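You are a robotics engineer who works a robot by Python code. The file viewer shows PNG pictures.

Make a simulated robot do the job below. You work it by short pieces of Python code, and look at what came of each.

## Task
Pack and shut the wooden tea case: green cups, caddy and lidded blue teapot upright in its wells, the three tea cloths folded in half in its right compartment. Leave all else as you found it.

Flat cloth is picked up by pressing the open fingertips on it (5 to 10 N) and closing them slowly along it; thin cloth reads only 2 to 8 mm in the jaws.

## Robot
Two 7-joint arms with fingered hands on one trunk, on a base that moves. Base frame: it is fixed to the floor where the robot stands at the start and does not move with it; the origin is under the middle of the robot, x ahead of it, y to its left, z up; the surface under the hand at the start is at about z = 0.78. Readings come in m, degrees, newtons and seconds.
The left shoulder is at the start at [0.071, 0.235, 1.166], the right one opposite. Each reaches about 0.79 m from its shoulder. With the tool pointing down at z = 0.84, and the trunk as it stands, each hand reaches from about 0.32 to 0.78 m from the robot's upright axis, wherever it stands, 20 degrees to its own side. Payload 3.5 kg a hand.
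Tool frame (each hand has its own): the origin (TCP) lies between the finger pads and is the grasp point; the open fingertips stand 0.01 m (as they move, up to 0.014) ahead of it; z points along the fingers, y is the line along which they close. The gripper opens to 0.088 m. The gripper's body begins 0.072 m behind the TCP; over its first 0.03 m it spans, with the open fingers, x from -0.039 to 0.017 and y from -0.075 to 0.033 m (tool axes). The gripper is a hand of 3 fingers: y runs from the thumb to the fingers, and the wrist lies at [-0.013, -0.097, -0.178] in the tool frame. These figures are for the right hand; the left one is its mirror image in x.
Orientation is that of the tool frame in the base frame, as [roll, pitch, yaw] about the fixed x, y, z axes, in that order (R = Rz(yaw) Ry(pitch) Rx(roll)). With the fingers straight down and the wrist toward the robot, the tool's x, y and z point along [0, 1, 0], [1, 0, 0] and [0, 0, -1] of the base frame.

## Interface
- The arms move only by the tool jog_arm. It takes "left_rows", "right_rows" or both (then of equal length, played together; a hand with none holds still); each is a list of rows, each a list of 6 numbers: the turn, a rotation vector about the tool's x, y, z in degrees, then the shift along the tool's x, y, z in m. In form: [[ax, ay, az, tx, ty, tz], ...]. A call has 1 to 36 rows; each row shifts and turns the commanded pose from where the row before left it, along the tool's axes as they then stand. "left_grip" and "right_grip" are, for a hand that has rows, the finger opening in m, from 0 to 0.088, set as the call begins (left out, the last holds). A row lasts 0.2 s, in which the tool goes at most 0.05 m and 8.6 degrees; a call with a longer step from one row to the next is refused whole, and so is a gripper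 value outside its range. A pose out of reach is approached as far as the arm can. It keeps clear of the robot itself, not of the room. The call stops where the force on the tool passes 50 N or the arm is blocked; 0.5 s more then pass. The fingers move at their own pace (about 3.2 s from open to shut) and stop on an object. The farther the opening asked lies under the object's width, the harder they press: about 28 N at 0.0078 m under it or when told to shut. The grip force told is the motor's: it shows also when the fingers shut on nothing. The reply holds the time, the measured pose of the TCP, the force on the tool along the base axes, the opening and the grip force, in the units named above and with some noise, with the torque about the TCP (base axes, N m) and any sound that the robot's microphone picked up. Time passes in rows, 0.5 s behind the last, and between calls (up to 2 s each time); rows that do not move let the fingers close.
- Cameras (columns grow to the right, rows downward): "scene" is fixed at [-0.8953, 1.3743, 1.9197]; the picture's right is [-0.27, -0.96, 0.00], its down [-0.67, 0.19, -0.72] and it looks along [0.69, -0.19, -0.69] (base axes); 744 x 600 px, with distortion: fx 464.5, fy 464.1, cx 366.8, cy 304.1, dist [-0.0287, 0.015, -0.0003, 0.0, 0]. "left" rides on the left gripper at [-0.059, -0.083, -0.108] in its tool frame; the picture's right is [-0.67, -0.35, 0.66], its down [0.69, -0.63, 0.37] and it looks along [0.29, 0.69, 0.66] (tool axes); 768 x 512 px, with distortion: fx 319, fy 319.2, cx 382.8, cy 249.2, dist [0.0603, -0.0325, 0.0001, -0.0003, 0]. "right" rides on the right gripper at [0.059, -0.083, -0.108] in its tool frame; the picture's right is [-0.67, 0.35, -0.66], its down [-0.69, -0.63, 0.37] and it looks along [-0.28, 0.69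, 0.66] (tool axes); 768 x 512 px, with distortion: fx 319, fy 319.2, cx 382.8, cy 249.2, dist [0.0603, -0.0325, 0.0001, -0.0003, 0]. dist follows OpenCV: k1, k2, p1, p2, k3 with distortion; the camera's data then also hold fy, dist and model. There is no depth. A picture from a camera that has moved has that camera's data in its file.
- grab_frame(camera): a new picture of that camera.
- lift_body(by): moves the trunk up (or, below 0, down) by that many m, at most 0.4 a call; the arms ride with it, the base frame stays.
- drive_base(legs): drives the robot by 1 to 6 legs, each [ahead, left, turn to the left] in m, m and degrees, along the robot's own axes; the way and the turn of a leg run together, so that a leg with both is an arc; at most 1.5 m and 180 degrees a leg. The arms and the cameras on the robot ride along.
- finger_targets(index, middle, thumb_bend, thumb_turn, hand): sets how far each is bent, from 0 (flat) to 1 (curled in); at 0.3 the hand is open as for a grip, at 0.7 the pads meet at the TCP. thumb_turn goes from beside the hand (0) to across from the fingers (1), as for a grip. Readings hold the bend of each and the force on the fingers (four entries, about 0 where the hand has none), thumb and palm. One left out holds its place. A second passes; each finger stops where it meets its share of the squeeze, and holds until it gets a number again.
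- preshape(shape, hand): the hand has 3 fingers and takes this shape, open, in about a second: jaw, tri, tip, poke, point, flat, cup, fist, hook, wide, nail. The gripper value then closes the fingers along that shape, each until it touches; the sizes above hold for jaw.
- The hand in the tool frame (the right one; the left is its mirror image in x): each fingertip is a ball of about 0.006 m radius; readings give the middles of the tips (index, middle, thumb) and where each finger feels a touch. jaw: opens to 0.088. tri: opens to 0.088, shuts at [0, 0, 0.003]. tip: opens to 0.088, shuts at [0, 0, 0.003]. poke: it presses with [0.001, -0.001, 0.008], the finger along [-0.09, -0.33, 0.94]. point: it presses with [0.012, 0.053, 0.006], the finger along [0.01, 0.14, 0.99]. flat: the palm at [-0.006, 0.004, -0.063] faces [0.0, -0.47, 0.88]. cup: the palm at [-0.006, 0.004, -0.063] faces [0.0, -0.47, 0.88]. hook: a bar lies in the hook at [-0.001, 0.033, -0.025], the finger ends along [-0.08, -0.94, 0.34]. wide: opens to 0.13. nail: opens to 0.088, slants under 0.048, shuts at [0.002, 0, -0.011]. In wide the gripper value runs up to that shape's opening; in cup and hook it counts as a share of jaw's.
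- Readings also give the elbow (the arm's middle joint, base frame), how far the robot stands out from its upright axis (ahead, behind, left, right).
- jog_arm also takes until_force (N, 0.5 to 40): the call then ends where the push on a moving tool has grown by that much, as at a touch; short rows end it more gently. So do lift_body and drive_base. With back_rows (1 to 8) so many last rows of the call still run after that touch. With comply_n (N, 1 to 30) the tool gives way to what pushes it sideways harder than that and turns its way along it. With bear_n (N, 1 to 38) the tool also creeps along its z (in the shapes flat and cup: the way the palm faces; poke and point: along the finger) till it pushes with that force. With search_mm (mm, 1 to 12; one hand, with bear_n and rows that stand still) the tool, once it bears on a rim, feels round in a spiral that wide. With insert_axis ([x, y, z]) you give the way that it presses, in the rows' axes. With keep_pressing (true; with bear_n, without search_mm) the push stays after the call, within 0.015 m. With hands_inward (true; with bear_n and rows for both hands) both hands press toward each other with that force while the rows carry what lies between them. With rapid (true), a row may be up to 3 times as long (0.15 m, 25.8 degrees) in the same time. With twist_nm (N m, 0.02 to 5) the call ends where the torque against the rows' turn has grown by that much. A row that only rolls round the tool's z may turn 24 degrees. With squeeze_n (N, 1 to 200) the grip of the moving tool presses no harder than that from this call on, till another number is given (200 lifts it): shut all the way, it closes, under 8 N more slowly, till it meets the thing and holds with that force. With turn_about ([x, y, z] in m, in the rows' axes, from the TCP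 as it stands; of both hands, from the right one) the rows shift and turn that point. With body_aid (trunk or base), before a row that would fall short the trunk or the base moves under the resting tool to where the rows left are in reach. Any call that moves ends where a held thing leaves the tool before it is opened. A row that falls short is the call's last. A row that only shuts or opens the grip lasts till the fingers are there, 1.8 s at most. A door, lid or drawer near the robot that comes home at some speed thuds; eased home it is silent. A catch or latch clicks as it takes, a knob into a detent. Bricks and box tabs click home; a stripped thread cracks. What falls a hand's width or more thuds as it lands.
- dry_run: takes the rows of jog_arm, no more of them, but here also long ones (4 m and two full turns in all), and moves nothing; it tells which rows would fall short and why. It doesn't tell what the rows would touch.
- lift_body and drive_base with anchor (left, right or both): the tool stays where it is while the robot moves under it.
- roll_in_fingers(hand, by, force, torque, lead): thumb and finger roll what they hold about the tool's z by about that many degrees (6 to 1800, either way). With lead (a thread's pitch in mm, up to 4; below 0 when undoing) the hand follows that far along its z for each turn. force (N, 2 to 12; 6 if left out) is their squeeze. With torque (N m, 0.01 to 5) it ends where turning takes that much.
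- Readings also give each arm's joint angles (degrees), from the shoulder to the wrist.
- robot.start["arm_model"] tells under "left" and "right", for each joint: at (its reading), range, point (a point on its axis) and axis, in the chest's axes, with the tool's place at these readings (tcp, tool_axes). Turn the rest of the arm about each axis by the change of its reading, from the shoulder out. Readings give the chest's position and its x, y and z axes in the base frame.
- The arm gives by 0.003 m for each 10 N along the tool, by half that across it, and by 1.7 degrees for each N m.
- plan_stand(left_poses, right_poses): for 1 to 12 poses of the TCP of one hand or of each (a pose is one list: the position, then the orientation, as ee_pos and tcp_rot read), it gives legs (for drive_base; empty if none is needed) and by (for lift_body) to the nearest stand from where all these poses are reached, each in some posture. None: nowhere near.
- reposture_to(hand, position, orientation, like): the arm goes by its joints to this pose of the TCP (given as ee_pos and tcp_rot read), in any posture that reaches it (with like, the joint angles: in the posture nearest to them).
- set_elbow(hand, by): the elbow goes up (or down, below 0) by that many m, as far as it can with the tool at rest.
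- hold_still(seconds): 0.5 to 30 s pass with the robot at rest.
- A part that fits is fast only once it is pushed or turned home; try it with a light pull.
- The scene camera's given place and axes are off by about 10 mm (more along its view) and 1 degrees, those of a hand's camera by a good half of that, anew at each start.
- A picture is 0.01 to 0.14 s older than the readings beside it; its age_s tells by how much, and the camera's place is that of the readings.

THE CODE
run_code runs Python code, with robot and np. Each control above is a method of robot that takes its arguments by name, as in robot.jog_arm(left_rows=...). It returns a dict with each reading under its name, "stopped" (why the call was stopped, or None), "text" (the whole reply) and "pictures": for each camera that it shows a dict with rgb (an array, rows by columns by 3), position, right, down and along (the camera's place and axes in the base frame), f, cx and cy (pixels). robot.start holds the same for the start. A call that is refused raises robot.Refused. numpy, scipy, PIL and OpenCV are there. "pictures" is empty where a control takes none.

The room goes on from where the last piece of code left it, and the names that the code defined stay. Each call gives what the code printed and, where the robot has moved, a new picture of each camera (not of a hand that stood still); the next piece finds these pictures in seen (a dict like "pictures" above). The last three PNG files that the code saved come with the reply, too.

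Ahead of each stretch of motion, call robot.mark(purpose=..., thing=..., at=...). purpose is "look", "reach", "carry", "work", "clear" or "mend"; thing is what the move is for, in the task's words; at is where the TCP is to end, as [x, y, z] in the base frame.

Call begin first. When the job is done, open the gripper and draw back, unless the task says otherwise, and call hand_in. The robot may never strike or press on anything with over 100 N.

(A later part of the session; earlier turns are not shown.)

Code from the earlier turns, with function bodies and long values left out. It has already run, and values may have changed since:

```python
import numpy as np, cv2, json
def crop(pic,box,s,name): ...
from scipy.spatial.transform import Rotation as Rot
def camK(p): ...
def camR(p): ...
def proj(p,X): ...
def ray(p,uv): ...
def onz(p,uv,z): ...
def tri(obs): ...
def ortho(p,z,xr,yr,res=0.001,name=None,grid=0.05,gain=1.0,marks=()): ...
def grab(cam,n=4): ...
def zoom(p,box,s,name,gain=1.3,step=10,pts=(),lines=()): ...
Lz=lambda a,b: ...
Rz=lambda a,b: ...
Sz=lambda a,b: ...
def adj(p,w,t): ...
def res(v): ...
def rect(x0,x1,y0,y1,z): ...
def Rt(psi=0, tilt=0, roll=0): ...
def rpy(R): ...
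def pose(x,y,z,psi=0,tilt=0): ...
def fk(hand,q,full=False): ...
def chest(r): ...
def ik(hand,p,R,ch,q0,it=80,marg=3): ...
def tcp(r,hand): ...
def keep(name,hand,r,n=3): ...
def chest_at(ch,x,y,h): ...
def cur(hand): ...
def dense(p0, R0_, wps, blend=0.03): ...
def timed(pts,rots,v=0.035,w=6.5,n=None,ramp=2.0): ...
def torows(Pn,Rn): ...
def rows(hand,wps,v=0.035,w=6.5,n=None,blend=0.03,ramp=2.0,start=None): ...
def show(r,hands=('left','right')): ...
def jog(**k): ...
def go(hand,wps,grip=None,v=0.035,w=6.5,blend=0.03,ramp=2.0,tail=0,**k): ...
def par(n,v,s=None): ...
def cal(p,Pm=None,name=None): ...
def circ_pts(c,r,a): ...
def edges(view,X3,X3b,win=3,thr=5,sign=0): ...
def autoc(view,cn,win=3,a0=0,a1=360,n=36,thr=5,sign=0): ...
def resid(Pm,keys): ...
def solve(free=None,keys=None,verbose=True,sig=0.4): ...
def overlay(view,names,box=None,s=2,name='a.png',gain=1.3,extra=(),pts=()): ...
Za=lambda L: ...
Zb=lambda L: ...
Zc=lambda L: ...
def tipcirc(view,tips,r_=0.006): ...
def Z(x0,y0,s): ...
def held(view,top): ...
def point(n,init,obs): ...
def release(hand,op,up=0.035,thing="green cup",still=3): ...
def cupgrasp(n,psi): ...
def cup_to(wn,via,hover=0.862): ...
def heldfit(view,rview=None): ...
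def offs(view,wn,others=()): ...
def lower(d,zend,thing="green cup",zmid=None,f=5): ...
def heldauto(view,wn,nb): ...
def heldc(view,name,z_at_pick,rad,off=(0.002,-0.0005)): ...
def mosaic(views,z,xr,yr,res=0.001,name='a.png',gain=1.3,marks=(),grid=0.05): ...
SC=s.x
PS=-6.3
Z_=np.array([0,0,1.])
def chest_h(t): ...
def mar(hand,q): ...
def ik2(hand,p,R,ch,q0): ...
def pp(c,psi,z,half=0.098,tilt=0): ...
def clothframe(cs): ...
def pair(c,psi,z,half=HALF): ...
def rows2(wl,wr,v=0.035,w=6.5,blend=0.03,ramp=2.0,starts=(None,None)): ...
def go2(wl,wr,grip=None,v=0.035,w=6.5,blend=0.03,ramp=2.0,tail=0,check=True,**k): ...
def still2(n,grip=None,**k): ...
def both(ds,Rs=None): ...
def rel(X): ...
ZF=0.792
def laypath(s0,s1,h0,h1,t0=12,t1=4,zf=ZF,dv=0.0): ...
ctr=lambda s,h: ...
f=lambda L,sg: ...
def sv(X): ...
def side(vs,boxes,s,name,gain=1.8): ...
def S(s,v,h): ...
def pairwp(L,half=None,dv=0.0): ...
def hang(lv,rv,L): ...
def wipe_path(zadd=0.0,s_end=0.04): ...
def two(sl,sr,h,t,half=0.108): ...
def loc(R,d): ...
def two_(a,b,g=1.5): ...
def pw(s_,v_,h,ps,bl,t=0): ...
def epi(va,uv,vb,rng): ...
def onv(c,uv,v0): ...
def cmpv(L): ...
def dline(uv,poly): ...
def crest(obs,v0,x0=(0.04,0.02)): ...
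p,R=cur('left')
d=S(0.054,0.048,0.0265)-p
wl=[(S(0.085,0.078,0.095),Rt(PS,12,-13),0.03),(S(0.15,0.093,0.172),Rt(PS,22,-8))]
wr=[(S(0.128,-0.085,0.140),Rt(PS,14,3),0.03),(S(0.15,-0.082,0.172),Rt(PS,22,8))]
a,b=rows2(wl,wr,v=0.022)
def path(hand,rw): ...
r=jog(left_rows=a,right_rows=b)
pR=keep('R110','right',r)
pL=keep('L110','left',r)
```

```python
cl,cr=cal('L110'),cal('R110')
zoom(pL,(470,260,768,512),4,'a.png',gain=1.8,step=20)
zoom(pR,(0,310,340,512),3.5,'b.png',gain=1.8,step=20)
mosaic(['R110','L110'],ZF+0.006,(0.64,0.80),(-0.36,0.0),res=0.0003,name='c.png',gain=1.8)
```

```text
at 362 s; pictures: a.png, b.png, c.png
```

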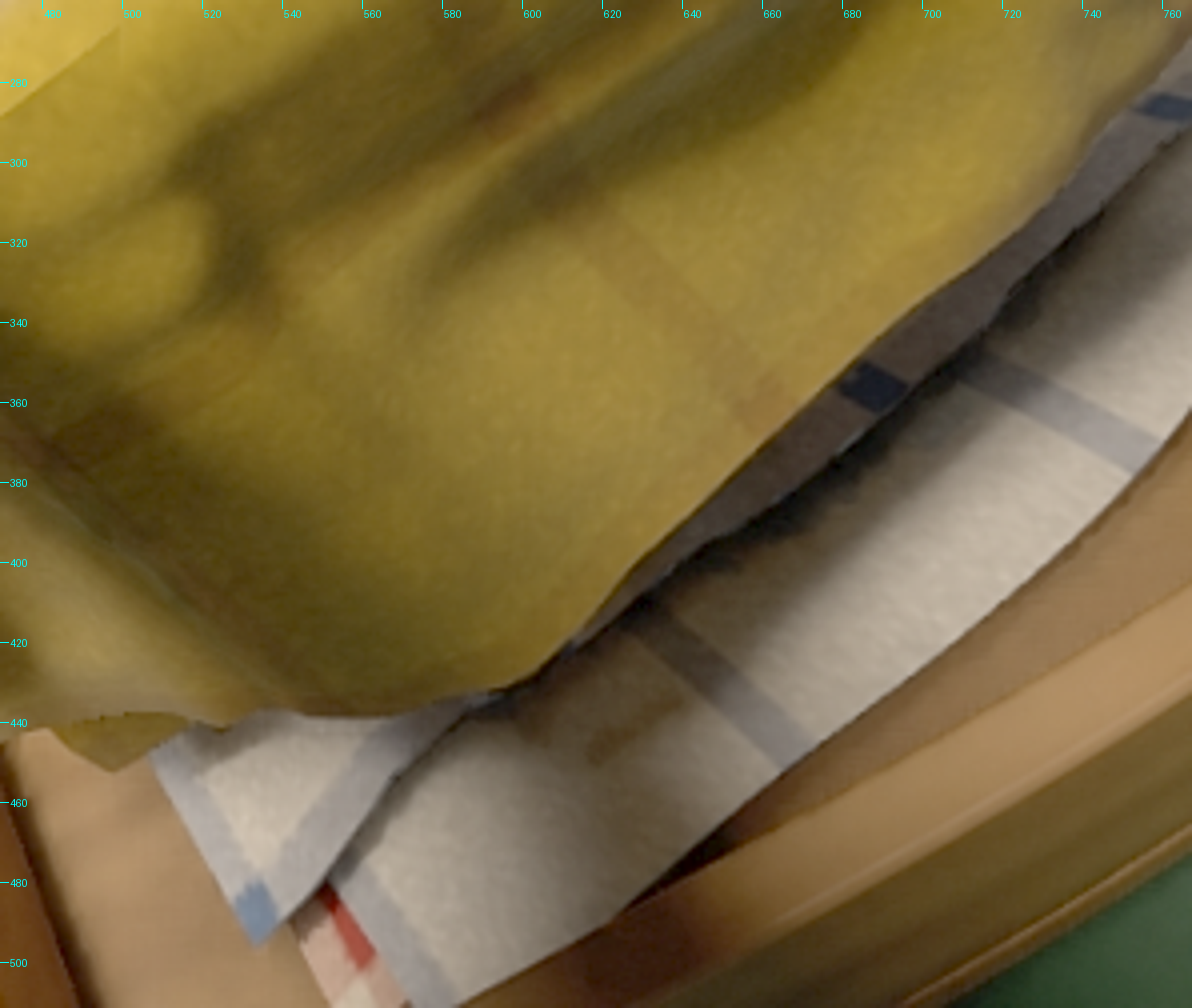

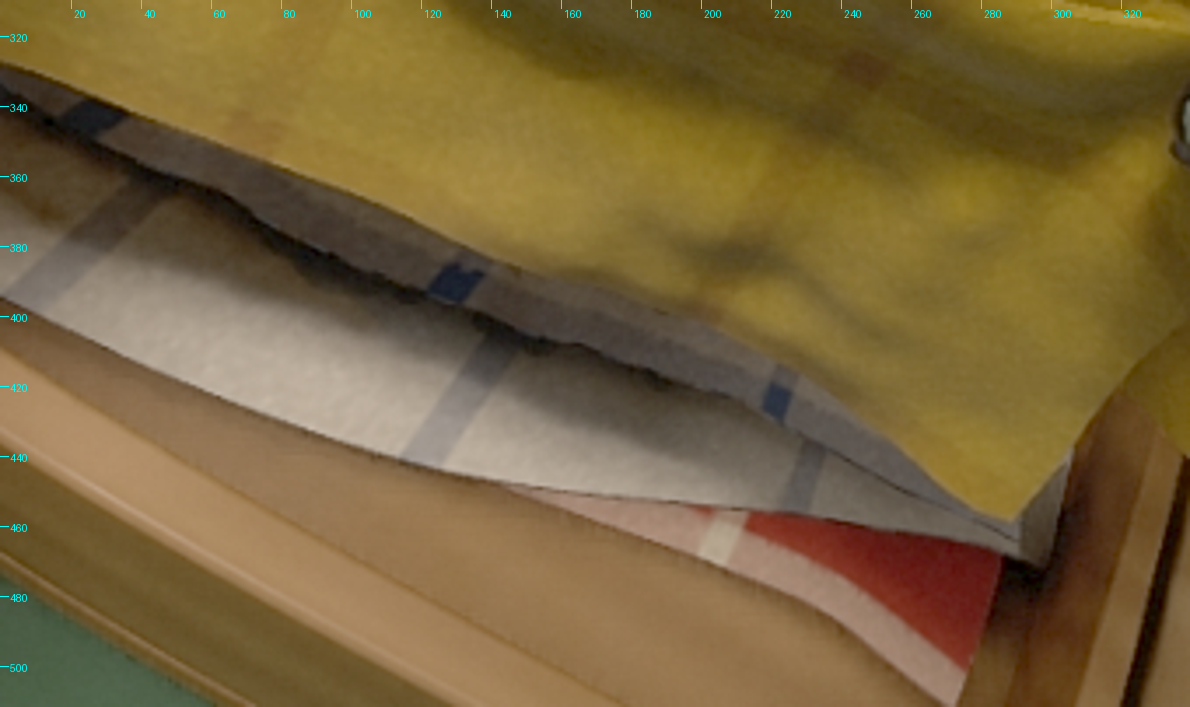

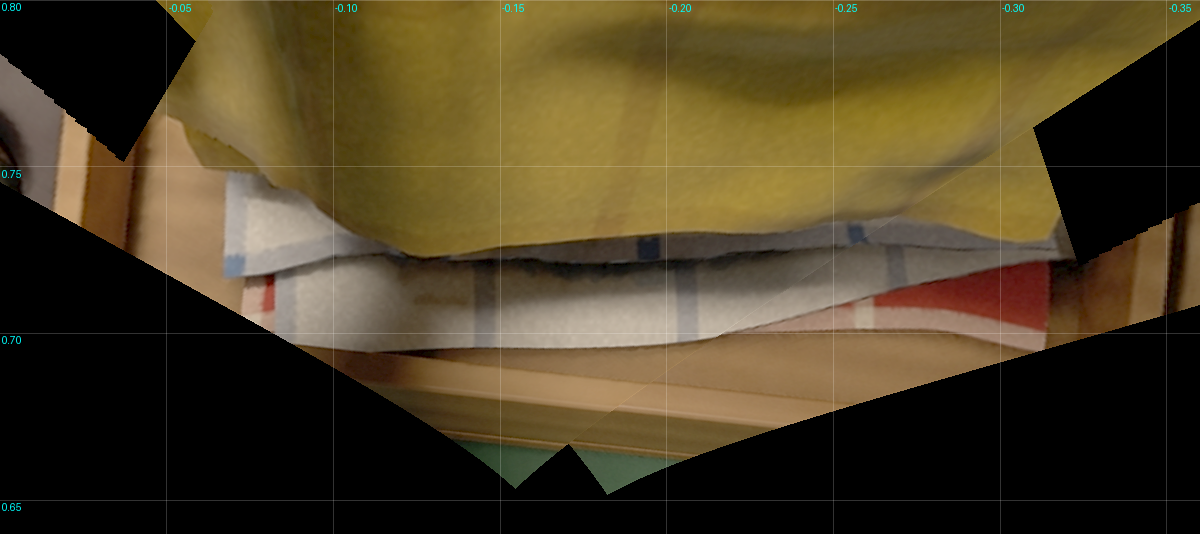

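```python
print([ (j['range']) for j in robot.start['arm_model']['left']['joints']] if 'joints' in robot.start['arm_model']['left'] else robot.start['arm_model']['left'])
def pw(L,dv,half,roll):
    return [[(S(e[0],dv+sg*half,e[1]),Rt(PS,e[2],-sg*roll),e[3]) for e in L] for sg in(1,-1)]
HT=0.783-ZF
wl,wr=pw([(0.26,0.168,24,0.05),(0.385,0.14,22,0.025),(0.34,0.075,14,0.03),(0.25,HT+0.022,5,0)],0.035,0.087,6)
a,b=rows2(wl,wr,v=0.028)
print(len(a),robot.dry_run(left_rows=a,right_rows=b)['text'])
for s_ in(0.36,0.40,0.43):
    wl2,wr2=pw([(s_,HT+0.01,0,0)],0.035,0.10,0)
    a2,b2=rows2(wl2,wr2,v=0.045)
    print(s_,len(a2),robot.dry_run(left_rows=a2,right_rows=b2)['text'][:400])
```

```text
{'at': [81.79, 61.29, -50.84, 123.52, 101.79, -116.29, 113.78], 'range': [[-66.0, 170.0], [-23.0, 147.0], [-147.0, 147.0], [2.0, 144.0], [-164.0, 164.0], [-164.0, 164.0], [-172.0, 172.0]], 'point': [[0.0361, 0.1733, 0.0008], [0.0558, 0.2357, 0.0171], [0.1199, 0.2985, 0.0271], [0.2877, 0.425, 0.0607], [0.3263, 0.3426, 0.0911], [0.3511, 0.1556, 0.1378], [0.3898, 0.1556, 0.0988]], 'axis': [[0.0009, -0.9554, -0.2953], [0.1396, -0.2922, 0.9461], [-0.7104, -0.6952, -0.1099], [0.3273, -0.1882, -0.926], [-0.1272, 0.9623, -0.2405], [-0.9152, 0.3481, -0.2031], [-0.7044, -0.0008, 0.7098]], 'slides': [False, False, False, False, False, False, False], 'tcp': [0.4711, 0.143, -0.0253], 'tool_axes': [[-0.0011, 1.0, 0.0], [0.9908, 0.0011, 0.1353], [0.1353, 0.0001, -0.9908]]}
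17 right hand would fall short: row 9 (row 9: joint 4 at its end (1 is at the shoulder); short by 0.023 m and 0.0 degrees; another posture of the arm reaches the last pose; with body_aid the robot looks for a place from which the rows are in reach)
left fingertips at the last pose, as now bent (base frame): [[0.625, -0.048, 0.802], [0.625, -0.037, 0.801], [0.614, -0.043, 0.8]]
right fingertips at the last pose, as now bent (base frame): [[0.607, -0.214, 0.802], [0.605, -0.229, 0.798], [0.594, -0.218, 0.799]]
0.36 9 every row is in reach
left fingertips at the last pose, as now bent (base frame): [[0.517, -0.023, 0.789], [0.517, -0.012, 0.789], [0.506, -0.018, 0.789]]
right fingertips at the last pose, as now bent (base frame): [[0.496, -0.215, 0.789], [0.494, -0.231, 0.787], [0.483, -0.22, 0.788]]
0.4 9 every row is in reach
left fingertips at the last pose, as now bent (base frame): [[0.477, -0.019, 0.789], [0.477, -0.007, 0.789], [0.467, -0.013, 0.789]]
right fingertips at the last pose, as now bent (base frame): [[0.457, -0.211, 0.789], [0.454, -0.227, 0.787], [0.443, -0.215, 0.788]]
0.43 10 every row is in reach
left fingertips at the last pose, as now bent (base frame): [[0.447, -0.015, 0.789], [0.447, -0.004, 0.789], [0.437, -0.01, 0.789]]
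right fingertips at the last pose, as now bent (base frame): [[0.427, -0.207, 0.789], [0.424, -0.223, 0.787], [0.413, -0.212, 0.788]]
at 362 s; pictures: scene
```

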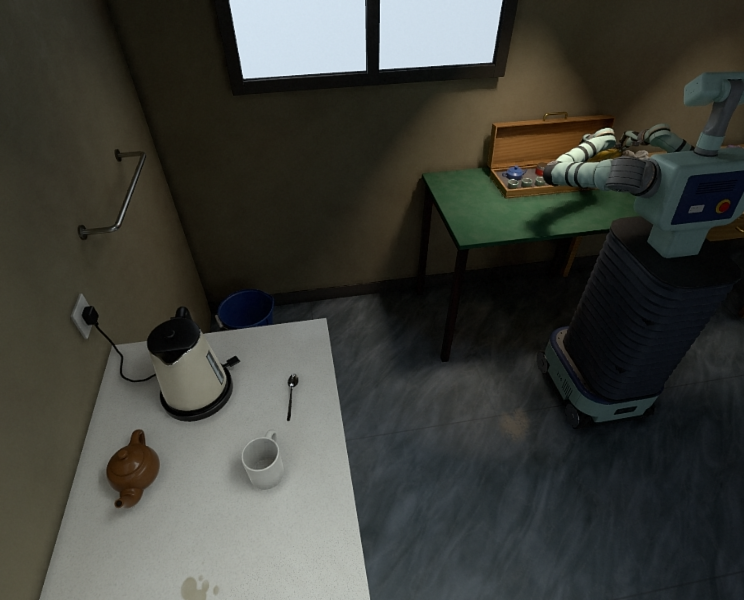

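```python
wl,wr=pw([(0.26,0.168,13,0.05),(0.385,0.138,3,0.025),(0.335,0.072,3,0.03),(0.25,HT+0.024,3,0)],0.035,0.087,6)
a,b=rows2(wl,wr,v=0.028)
d=robot.dry_run(left_rows=a,right_rows=b)['text'];print(len(a),d)
assert d.startswith('every')
robot.mark(purpose='mend',thing='yellow tea cloth',at=[float(x) for x in wr[-1][0]])
r=jog(left_rows=a,right_rows=b)
pR=keep('R111','right',r);pL=keep('L111','left',r)
zoom(pR,(0,0,768,512),1.5,'a.png',gain=1.6,step=50)
zoom(pL,(0,0,768,512),1.5,'b.png',gain=1.6,step=50)
```

```text
17 every row is in reach
left fingertips at the last pose, as now bent (base frame): [[0.625, -0.048, 0.804], [0.625, -0.037, 0.803], [0.614, -0.043, 0.803]]
right fingertips at the last pose, as now bent (base frame): [[0.607, -0.213, 0.804], [0.605, -0.229, 0.801], [0.594, -0.218, 0.802]]
t 366.0 stopped: None
left pos [0.6237, -0.0452, 0.807] rot [177.0, 5.7, 83.3] F [-0.9, 0.1, 0.7] T [0.13, -0.09, 0.0] open 0.0 gf 10.6 ff [0.1, 0.0, 0.1, 0.0, 0.1, 0.1] q [49.5, 32.7, -57.1, 103.2, 43.4, -91.1, 100.6] el [0.425, 0.268, 0.972]
right pos [0.6036, -0.2192, 0.8074] rot [176.8, -6.2, 84.2] F [-1.3, 0.4, 0.2] T [0.04, -0.07, -0.05] open 0.0 gf 9.8 ff [0.0, 0.1, 0.0, 0.1, 0.0, 0.0] q [36.1, 34.4, -40.9, 107.8, 41.5, -88.8, 84.2] el [0.291, -0.441, 0.938]
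  >> left joints allow a turn about the tool's z of: [60.0, -80.0]
  >> right joints allow a turn about the tool's z of: [80.0, -290.0]
at 366 s; pictures: scene, right, left, a.png, b.png
```

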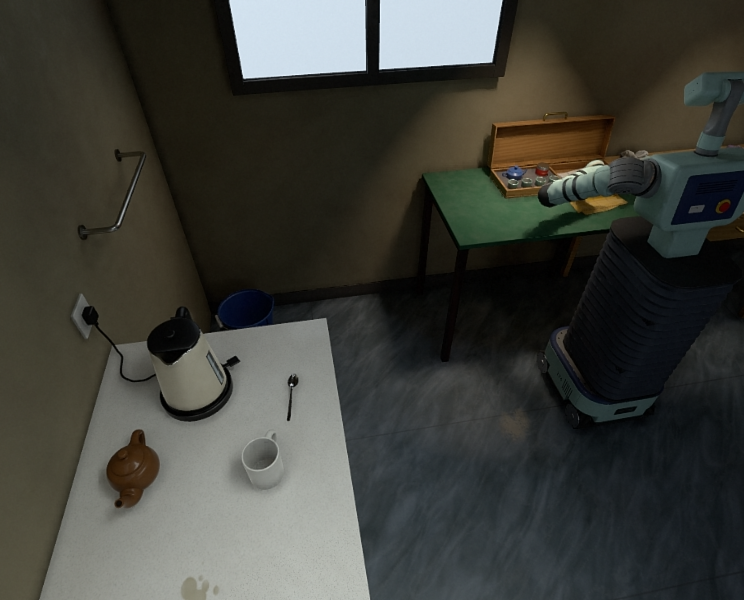

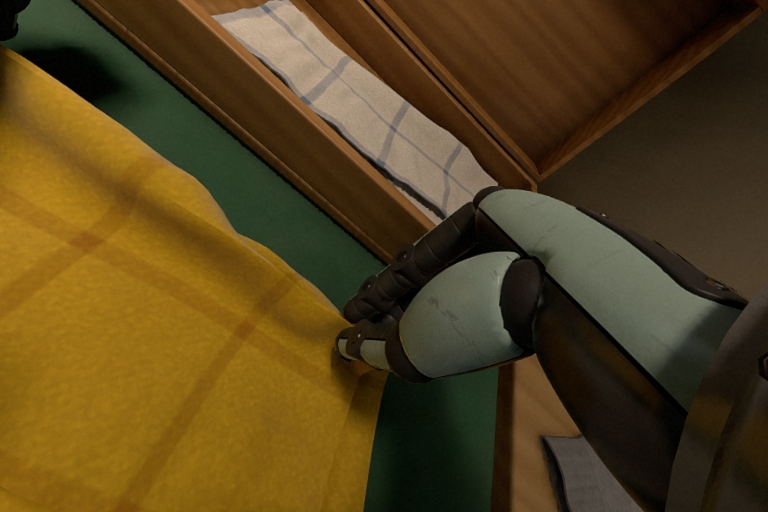

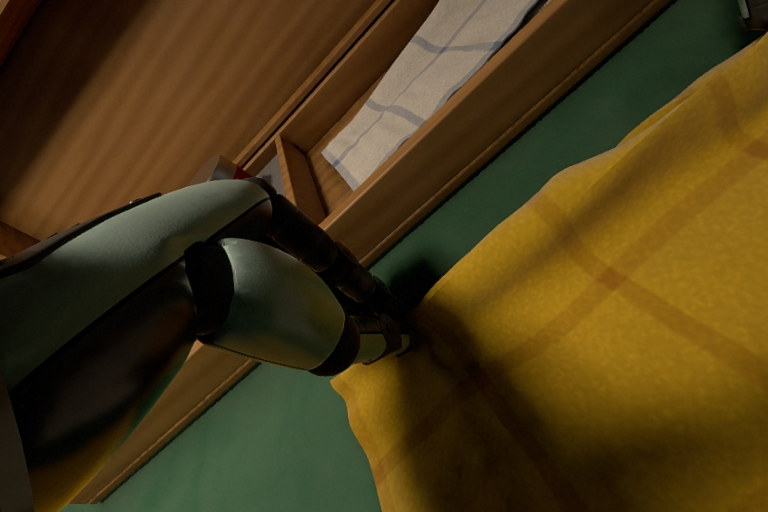

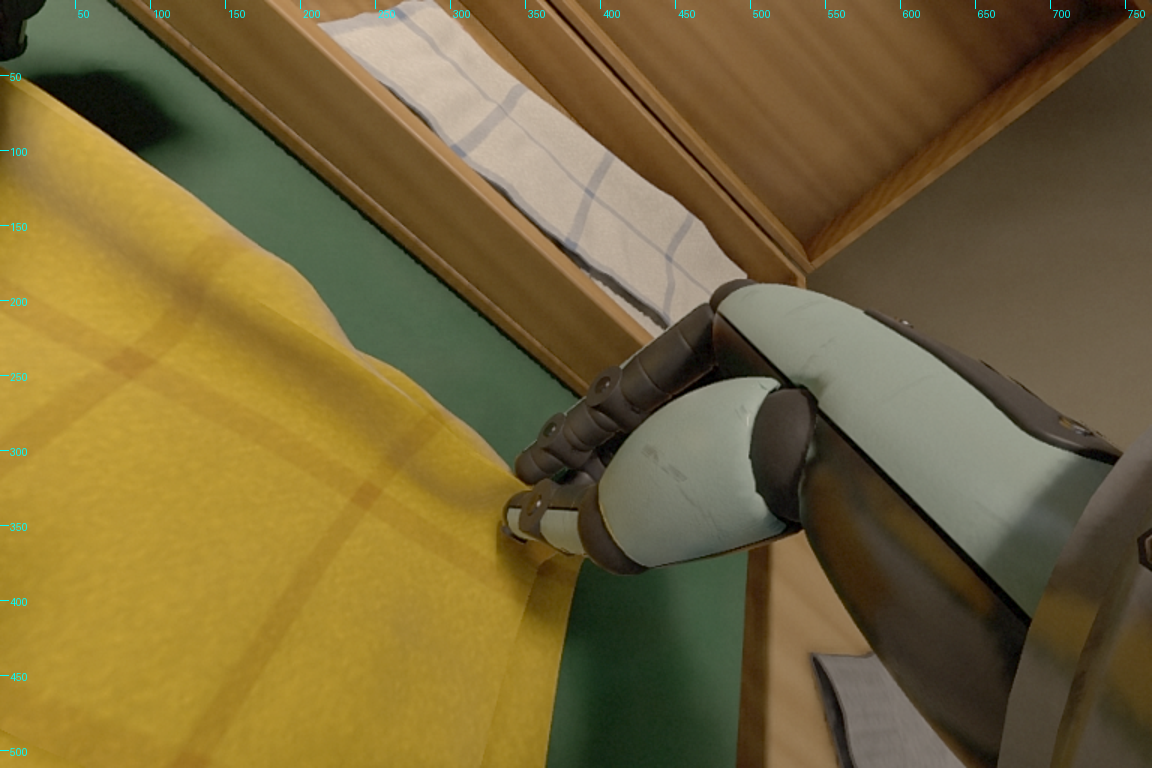

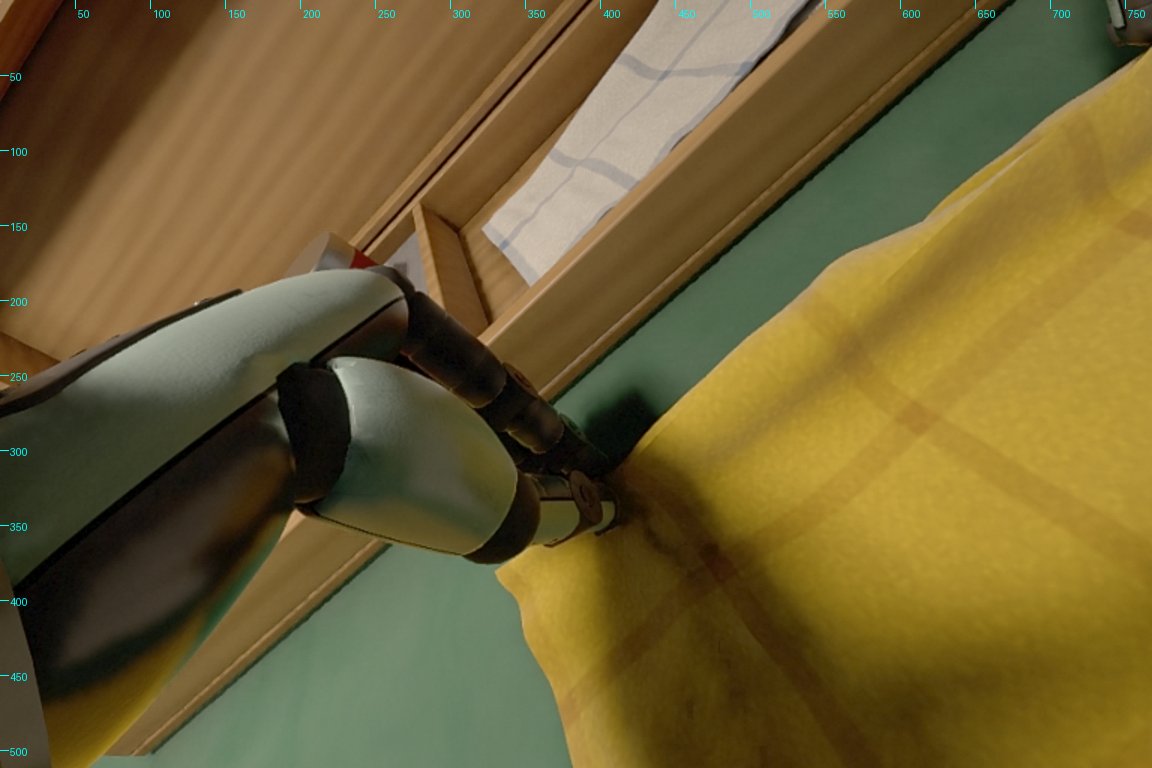

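```python
from PIL import ImageOps
def enh(p,box,s,name,lo=1,hi=99,ch=None):
    x0,y0,x1,y1=box;a=p['rgb'][y0:y1,x0:x1].astype(float)
    g=a.mean(2);l,h=np.percentile(g,[lo,hi]);g=np.clip((g-l)/(h-l),0,1)*255
    q=dict(p);b=p['rgb'].copy();b[y0:y1,x0:x1]=g[...,None].astype(np.uint8);q['rgb']=b;zoom(q,box,s,name,gain=1.0,step=20)
pR=keep('R111','right',r,8)
enh(pR,(0,380,360,512),3.3,'a.png')
sc=grab('scene',8);scc=adj(sc,SC[:3],SC[3:])
zoom(sc,(555,180,645,230),12,'b.png',step=10)
mosaic(['R111','L111'],0.786,(0.44,0.70),(-0.32,0.06),res=0.0004,name='c.png',gain=1.4)
```

```text
at 366 s; pictures: a.png, b.png, c.png
```

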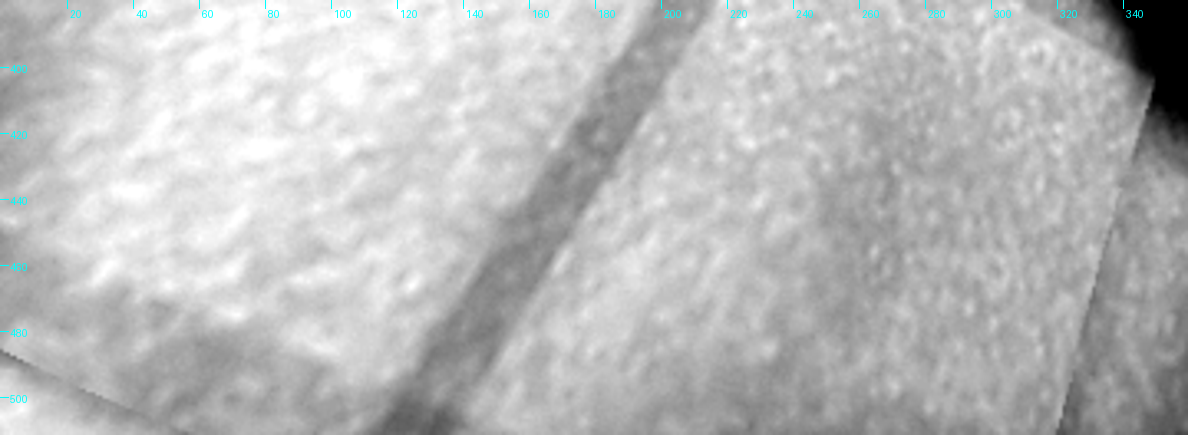

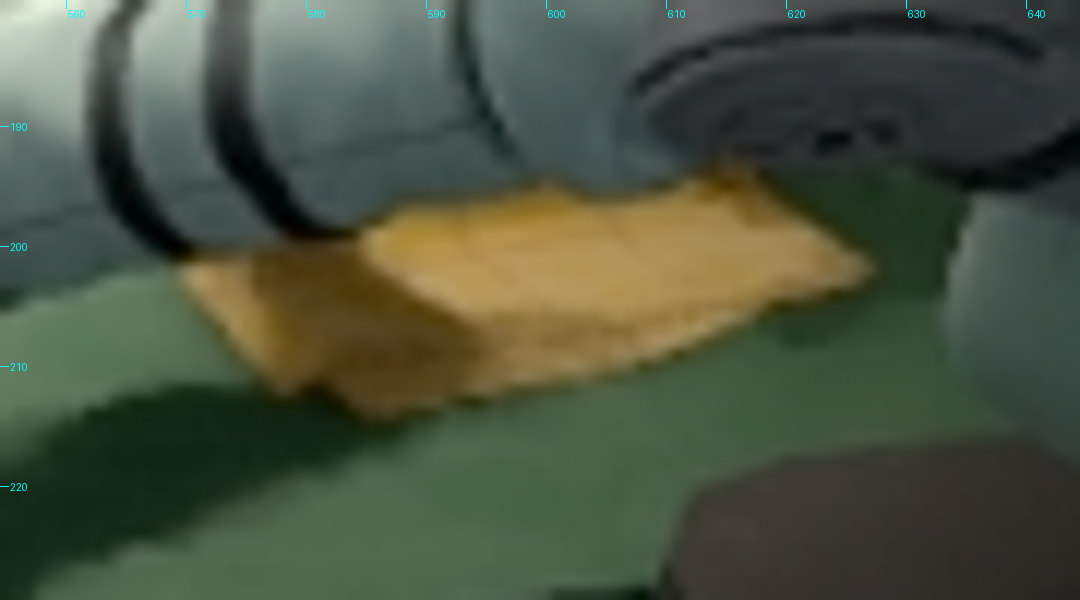

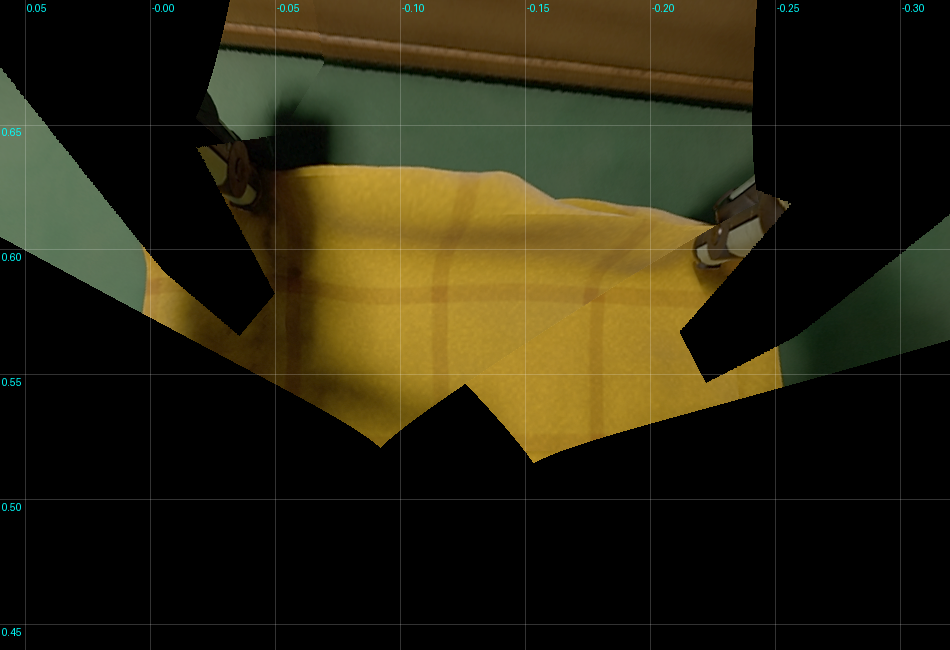

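```python
robot.mark(purpose='mend',thing='yellow tea cloth',at=[float(x) for x in S(0.25,-0.052,0.02)])
pl,Rl=cur('left');pr,Rr=cur('right')
dz=Z_*0.003
r=jog(left_rows=[[0]*6]*4+[loc(Rl,dz)]*2,right_rows=[[0]*6]*4+[loc(Rr,dz)]*2,left_grip=0.04,right_grip=0.04)
print(r['left_fingertips'],r['right_fingertips'])
pR=keep('R112','right',r);pL=keep('L112','left',r)
zoom(pR,(200,180,500,450),3.3,'a.png',gain=1.8,step=20)
zoom(pL,(270,180,570,450),3.3,'b.png',gain=1.8,step=20)
sc=grab('scene',8);scc=adj(sc,SC[:3],SC[3:])
mosaic([scc],0.786,(0.42,0.70),(-0.32,0.06),res=0.0004,name='c.png',gain=1.4)
```

```text
t 368.6 stopped: None
left pos [0.6234, -0.0453, 0.8126] rot [177.0, 5.7, 83.3] F [-0.9, 0.5, 0.6] T [0.19, -0.05, -0.12] open 0.0403 gf 0.0 ff [0.0, 0.0, 0.1, 0.1, 0.1, 0.0] q [49.7, 32.8, -56.6, 104.0, 44.3, -92.2, 100.8] el [0.426, 0.269, 0.973]
right pos [0.6037, -0.2193, 0.8131] rot [176.9, -6.2, 84.2] F [0.6, 0.5, -0.5] T [0.16, 0.25, -0.13] open 0.0386 gf 0.0 ff [0.0, 0.0, 0.0, 0.0, 0.0, 0.0] q [36.4, 34.5, -40.5, 108.5, 42.4, -90.0, 84.5] el [0.292, -0.441, 0.939]
  >> left joints allow a turn about the tool's z of: [60.0, -80.0]
  >> right joints allow a turn about the tool's z of: [80.0, -290.0]
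[[-0.0049, 0.0256, 0.0031], [0.0089, 0.0255, 0.0034], [0.0, -0.0273, 0.0025]] [[0.0059, 0.0258, 0.0041], [-0.0099, 0.0258, 0.0039], [0.0, -0.0278, 0.0021]]
at 369 s; pictures: scene, right, left, a.png, b.png, c.png
```

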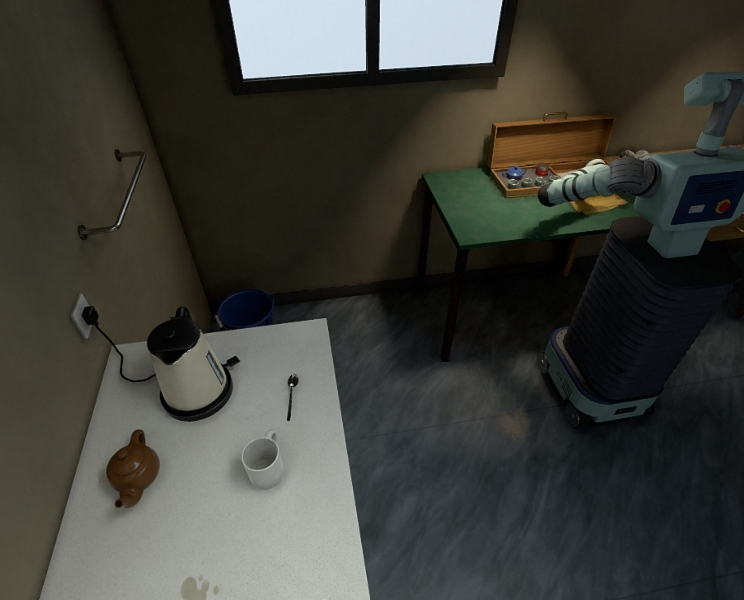

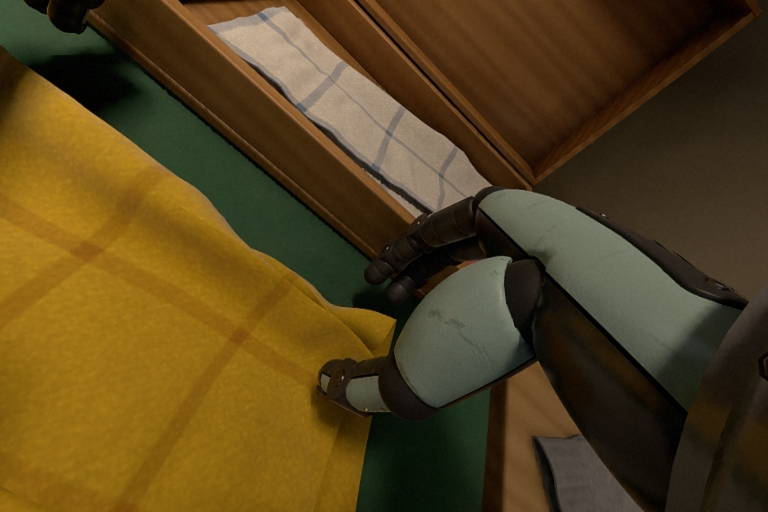

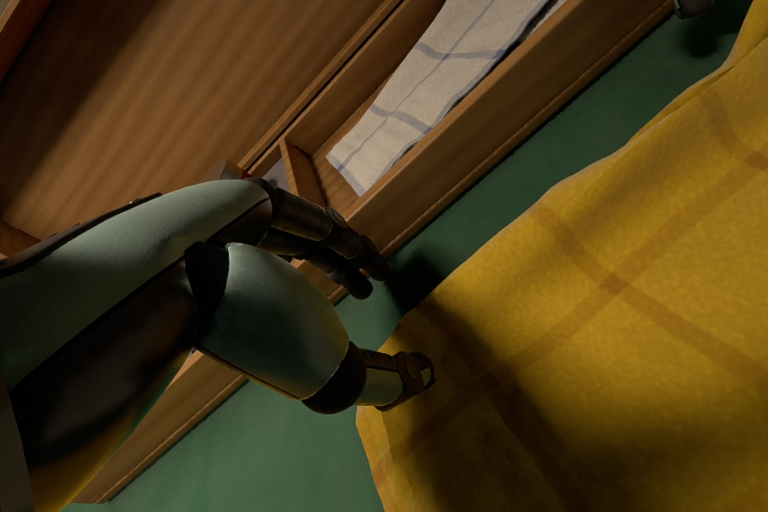

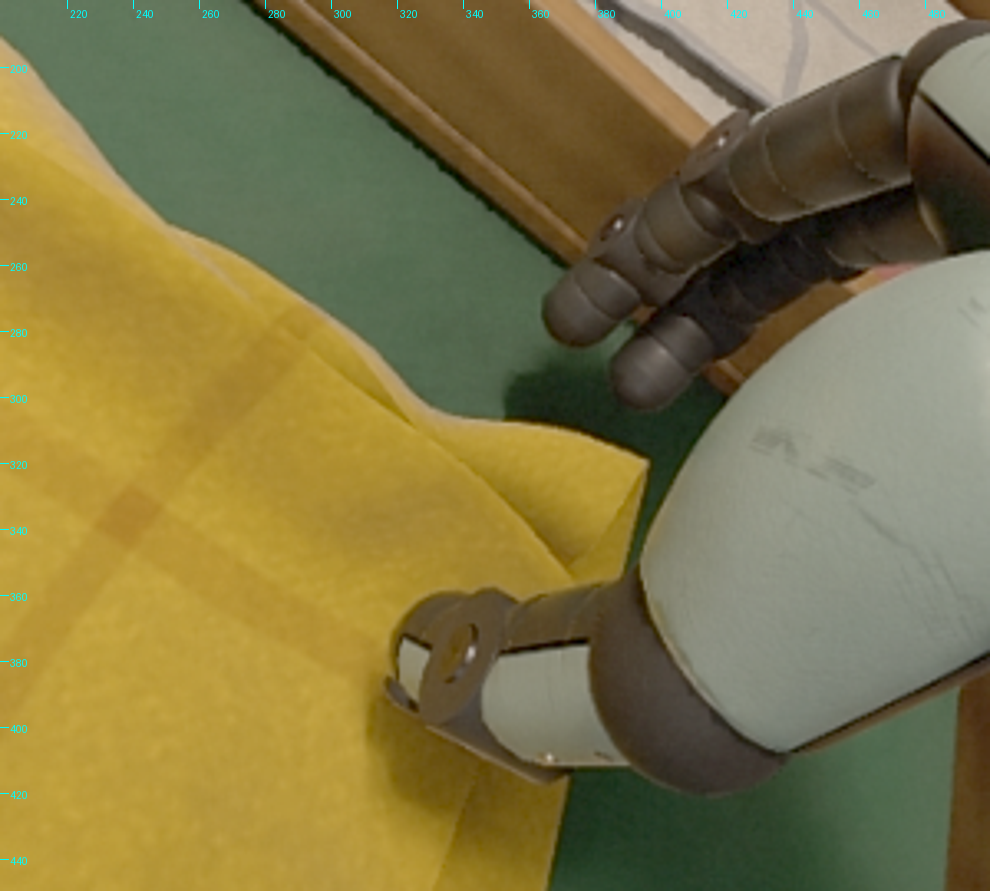

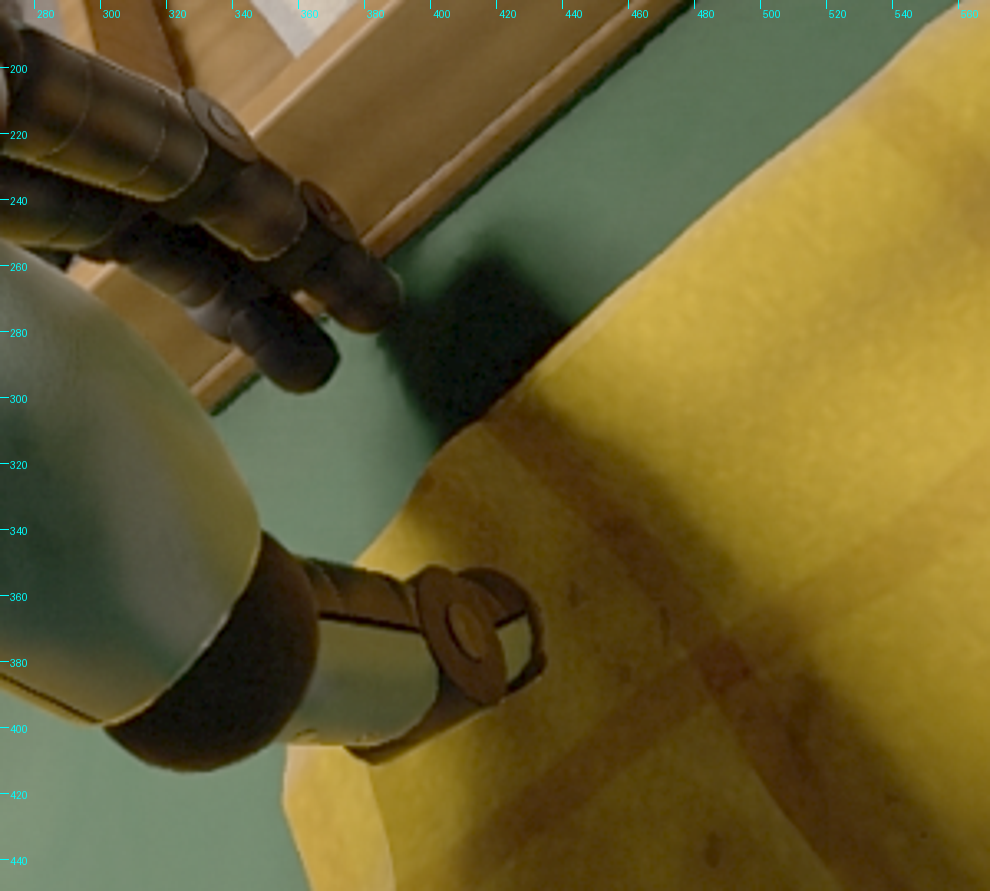

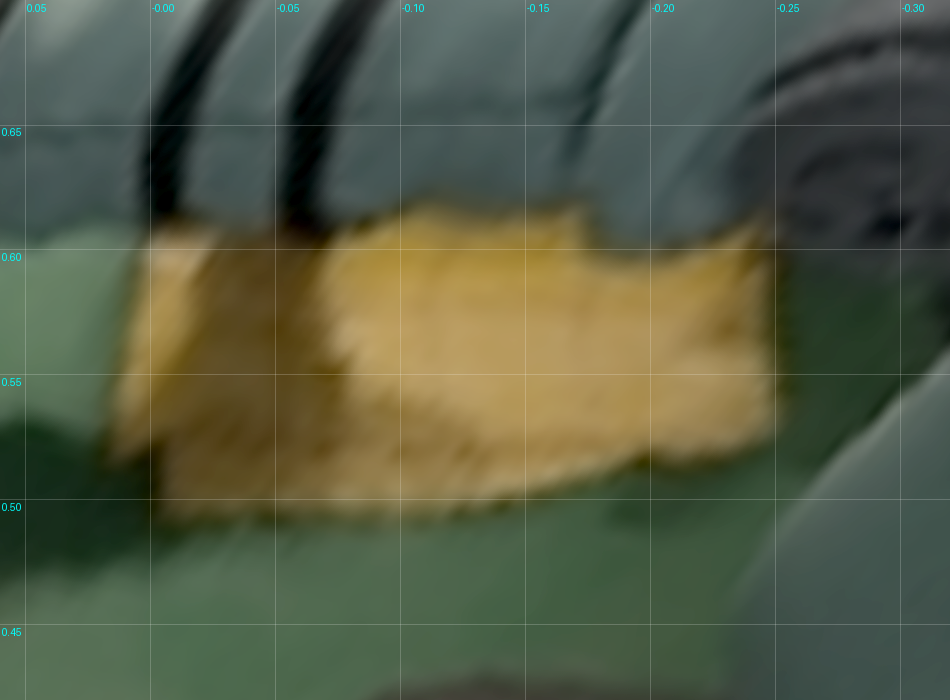

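```python
TL=np.array([0.515,0.005,0.822]);TR=np.array([0.515,-0.218,0.822])
robot.mark(purpose='mend',thing='yellow tea cloth',at=[float(x) for x in TR])
pl,Rl=cur('left');pr,Rr=cur('right')
wl=[(pl+[-0.02,0.005,0.018],Rt(PS,2,-4),0.02),(TL,Rt(-2,0,0))]
wr=[(pr+[-0.02,0.0,0.018],Rt(PS,2,4),0.02),(TR,Rt(-2,0,0))]
r=go2(wl,wr,v=0.025)
pR=keep('R113','right',r,6);pL=keep('L113','left',r,6)
mosaic(['R113','L113'],0.786,(0.44,0.66),(-0.30,0.06),res=0.00035,name='c.png',gain=1.4)
zoom(pR,(0,60,460,512),2.2,'a.png',gain=1.4,step=20)
zoom(pL,(308,60,768,512),2.2,'b.png',gain=1.4,step=20)
```

```text
t 371.2 stopped: None
left pos [0.5153, 0.0046, 0.822] rot [179.9, 0.2, 88.0] F [-0.2, -0.1, 1.1] T [0.11, -0.05, -0.04] open 0.0403 gf 0.1 ff [0.1, 0.0, 0.1, 0.0, 0.1, 0.0] q [39.4, 36.2, -57.3, 127.1, 52.8, -123.2, 120.3] el [0.384, 0.302, 0.946]
right pos [0.5161, -0.2185, 0.8213] rot [-179.9, 0.2, 88.1] F [0.4, 2.6, -2.4] T [0.05, -0.04, -0.23] open 0.0386 gf 0.0 ff [0.1, 0.0, 0.0, 0.1, 0.1, 0.1] q [29.9, 37.2, -42.6, 125.5, 47.5, -108.2, 90.8] el [0.258, -0.455, 0.929]
  >> left joints allow a turn about the tool's z of: [320.0, -40.0]
  >> right joints allow a turn about the tool's z of: [60.0, -310.0]
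at 371 s; pictures: scene, right, left, c.png, a.png, b.png
```

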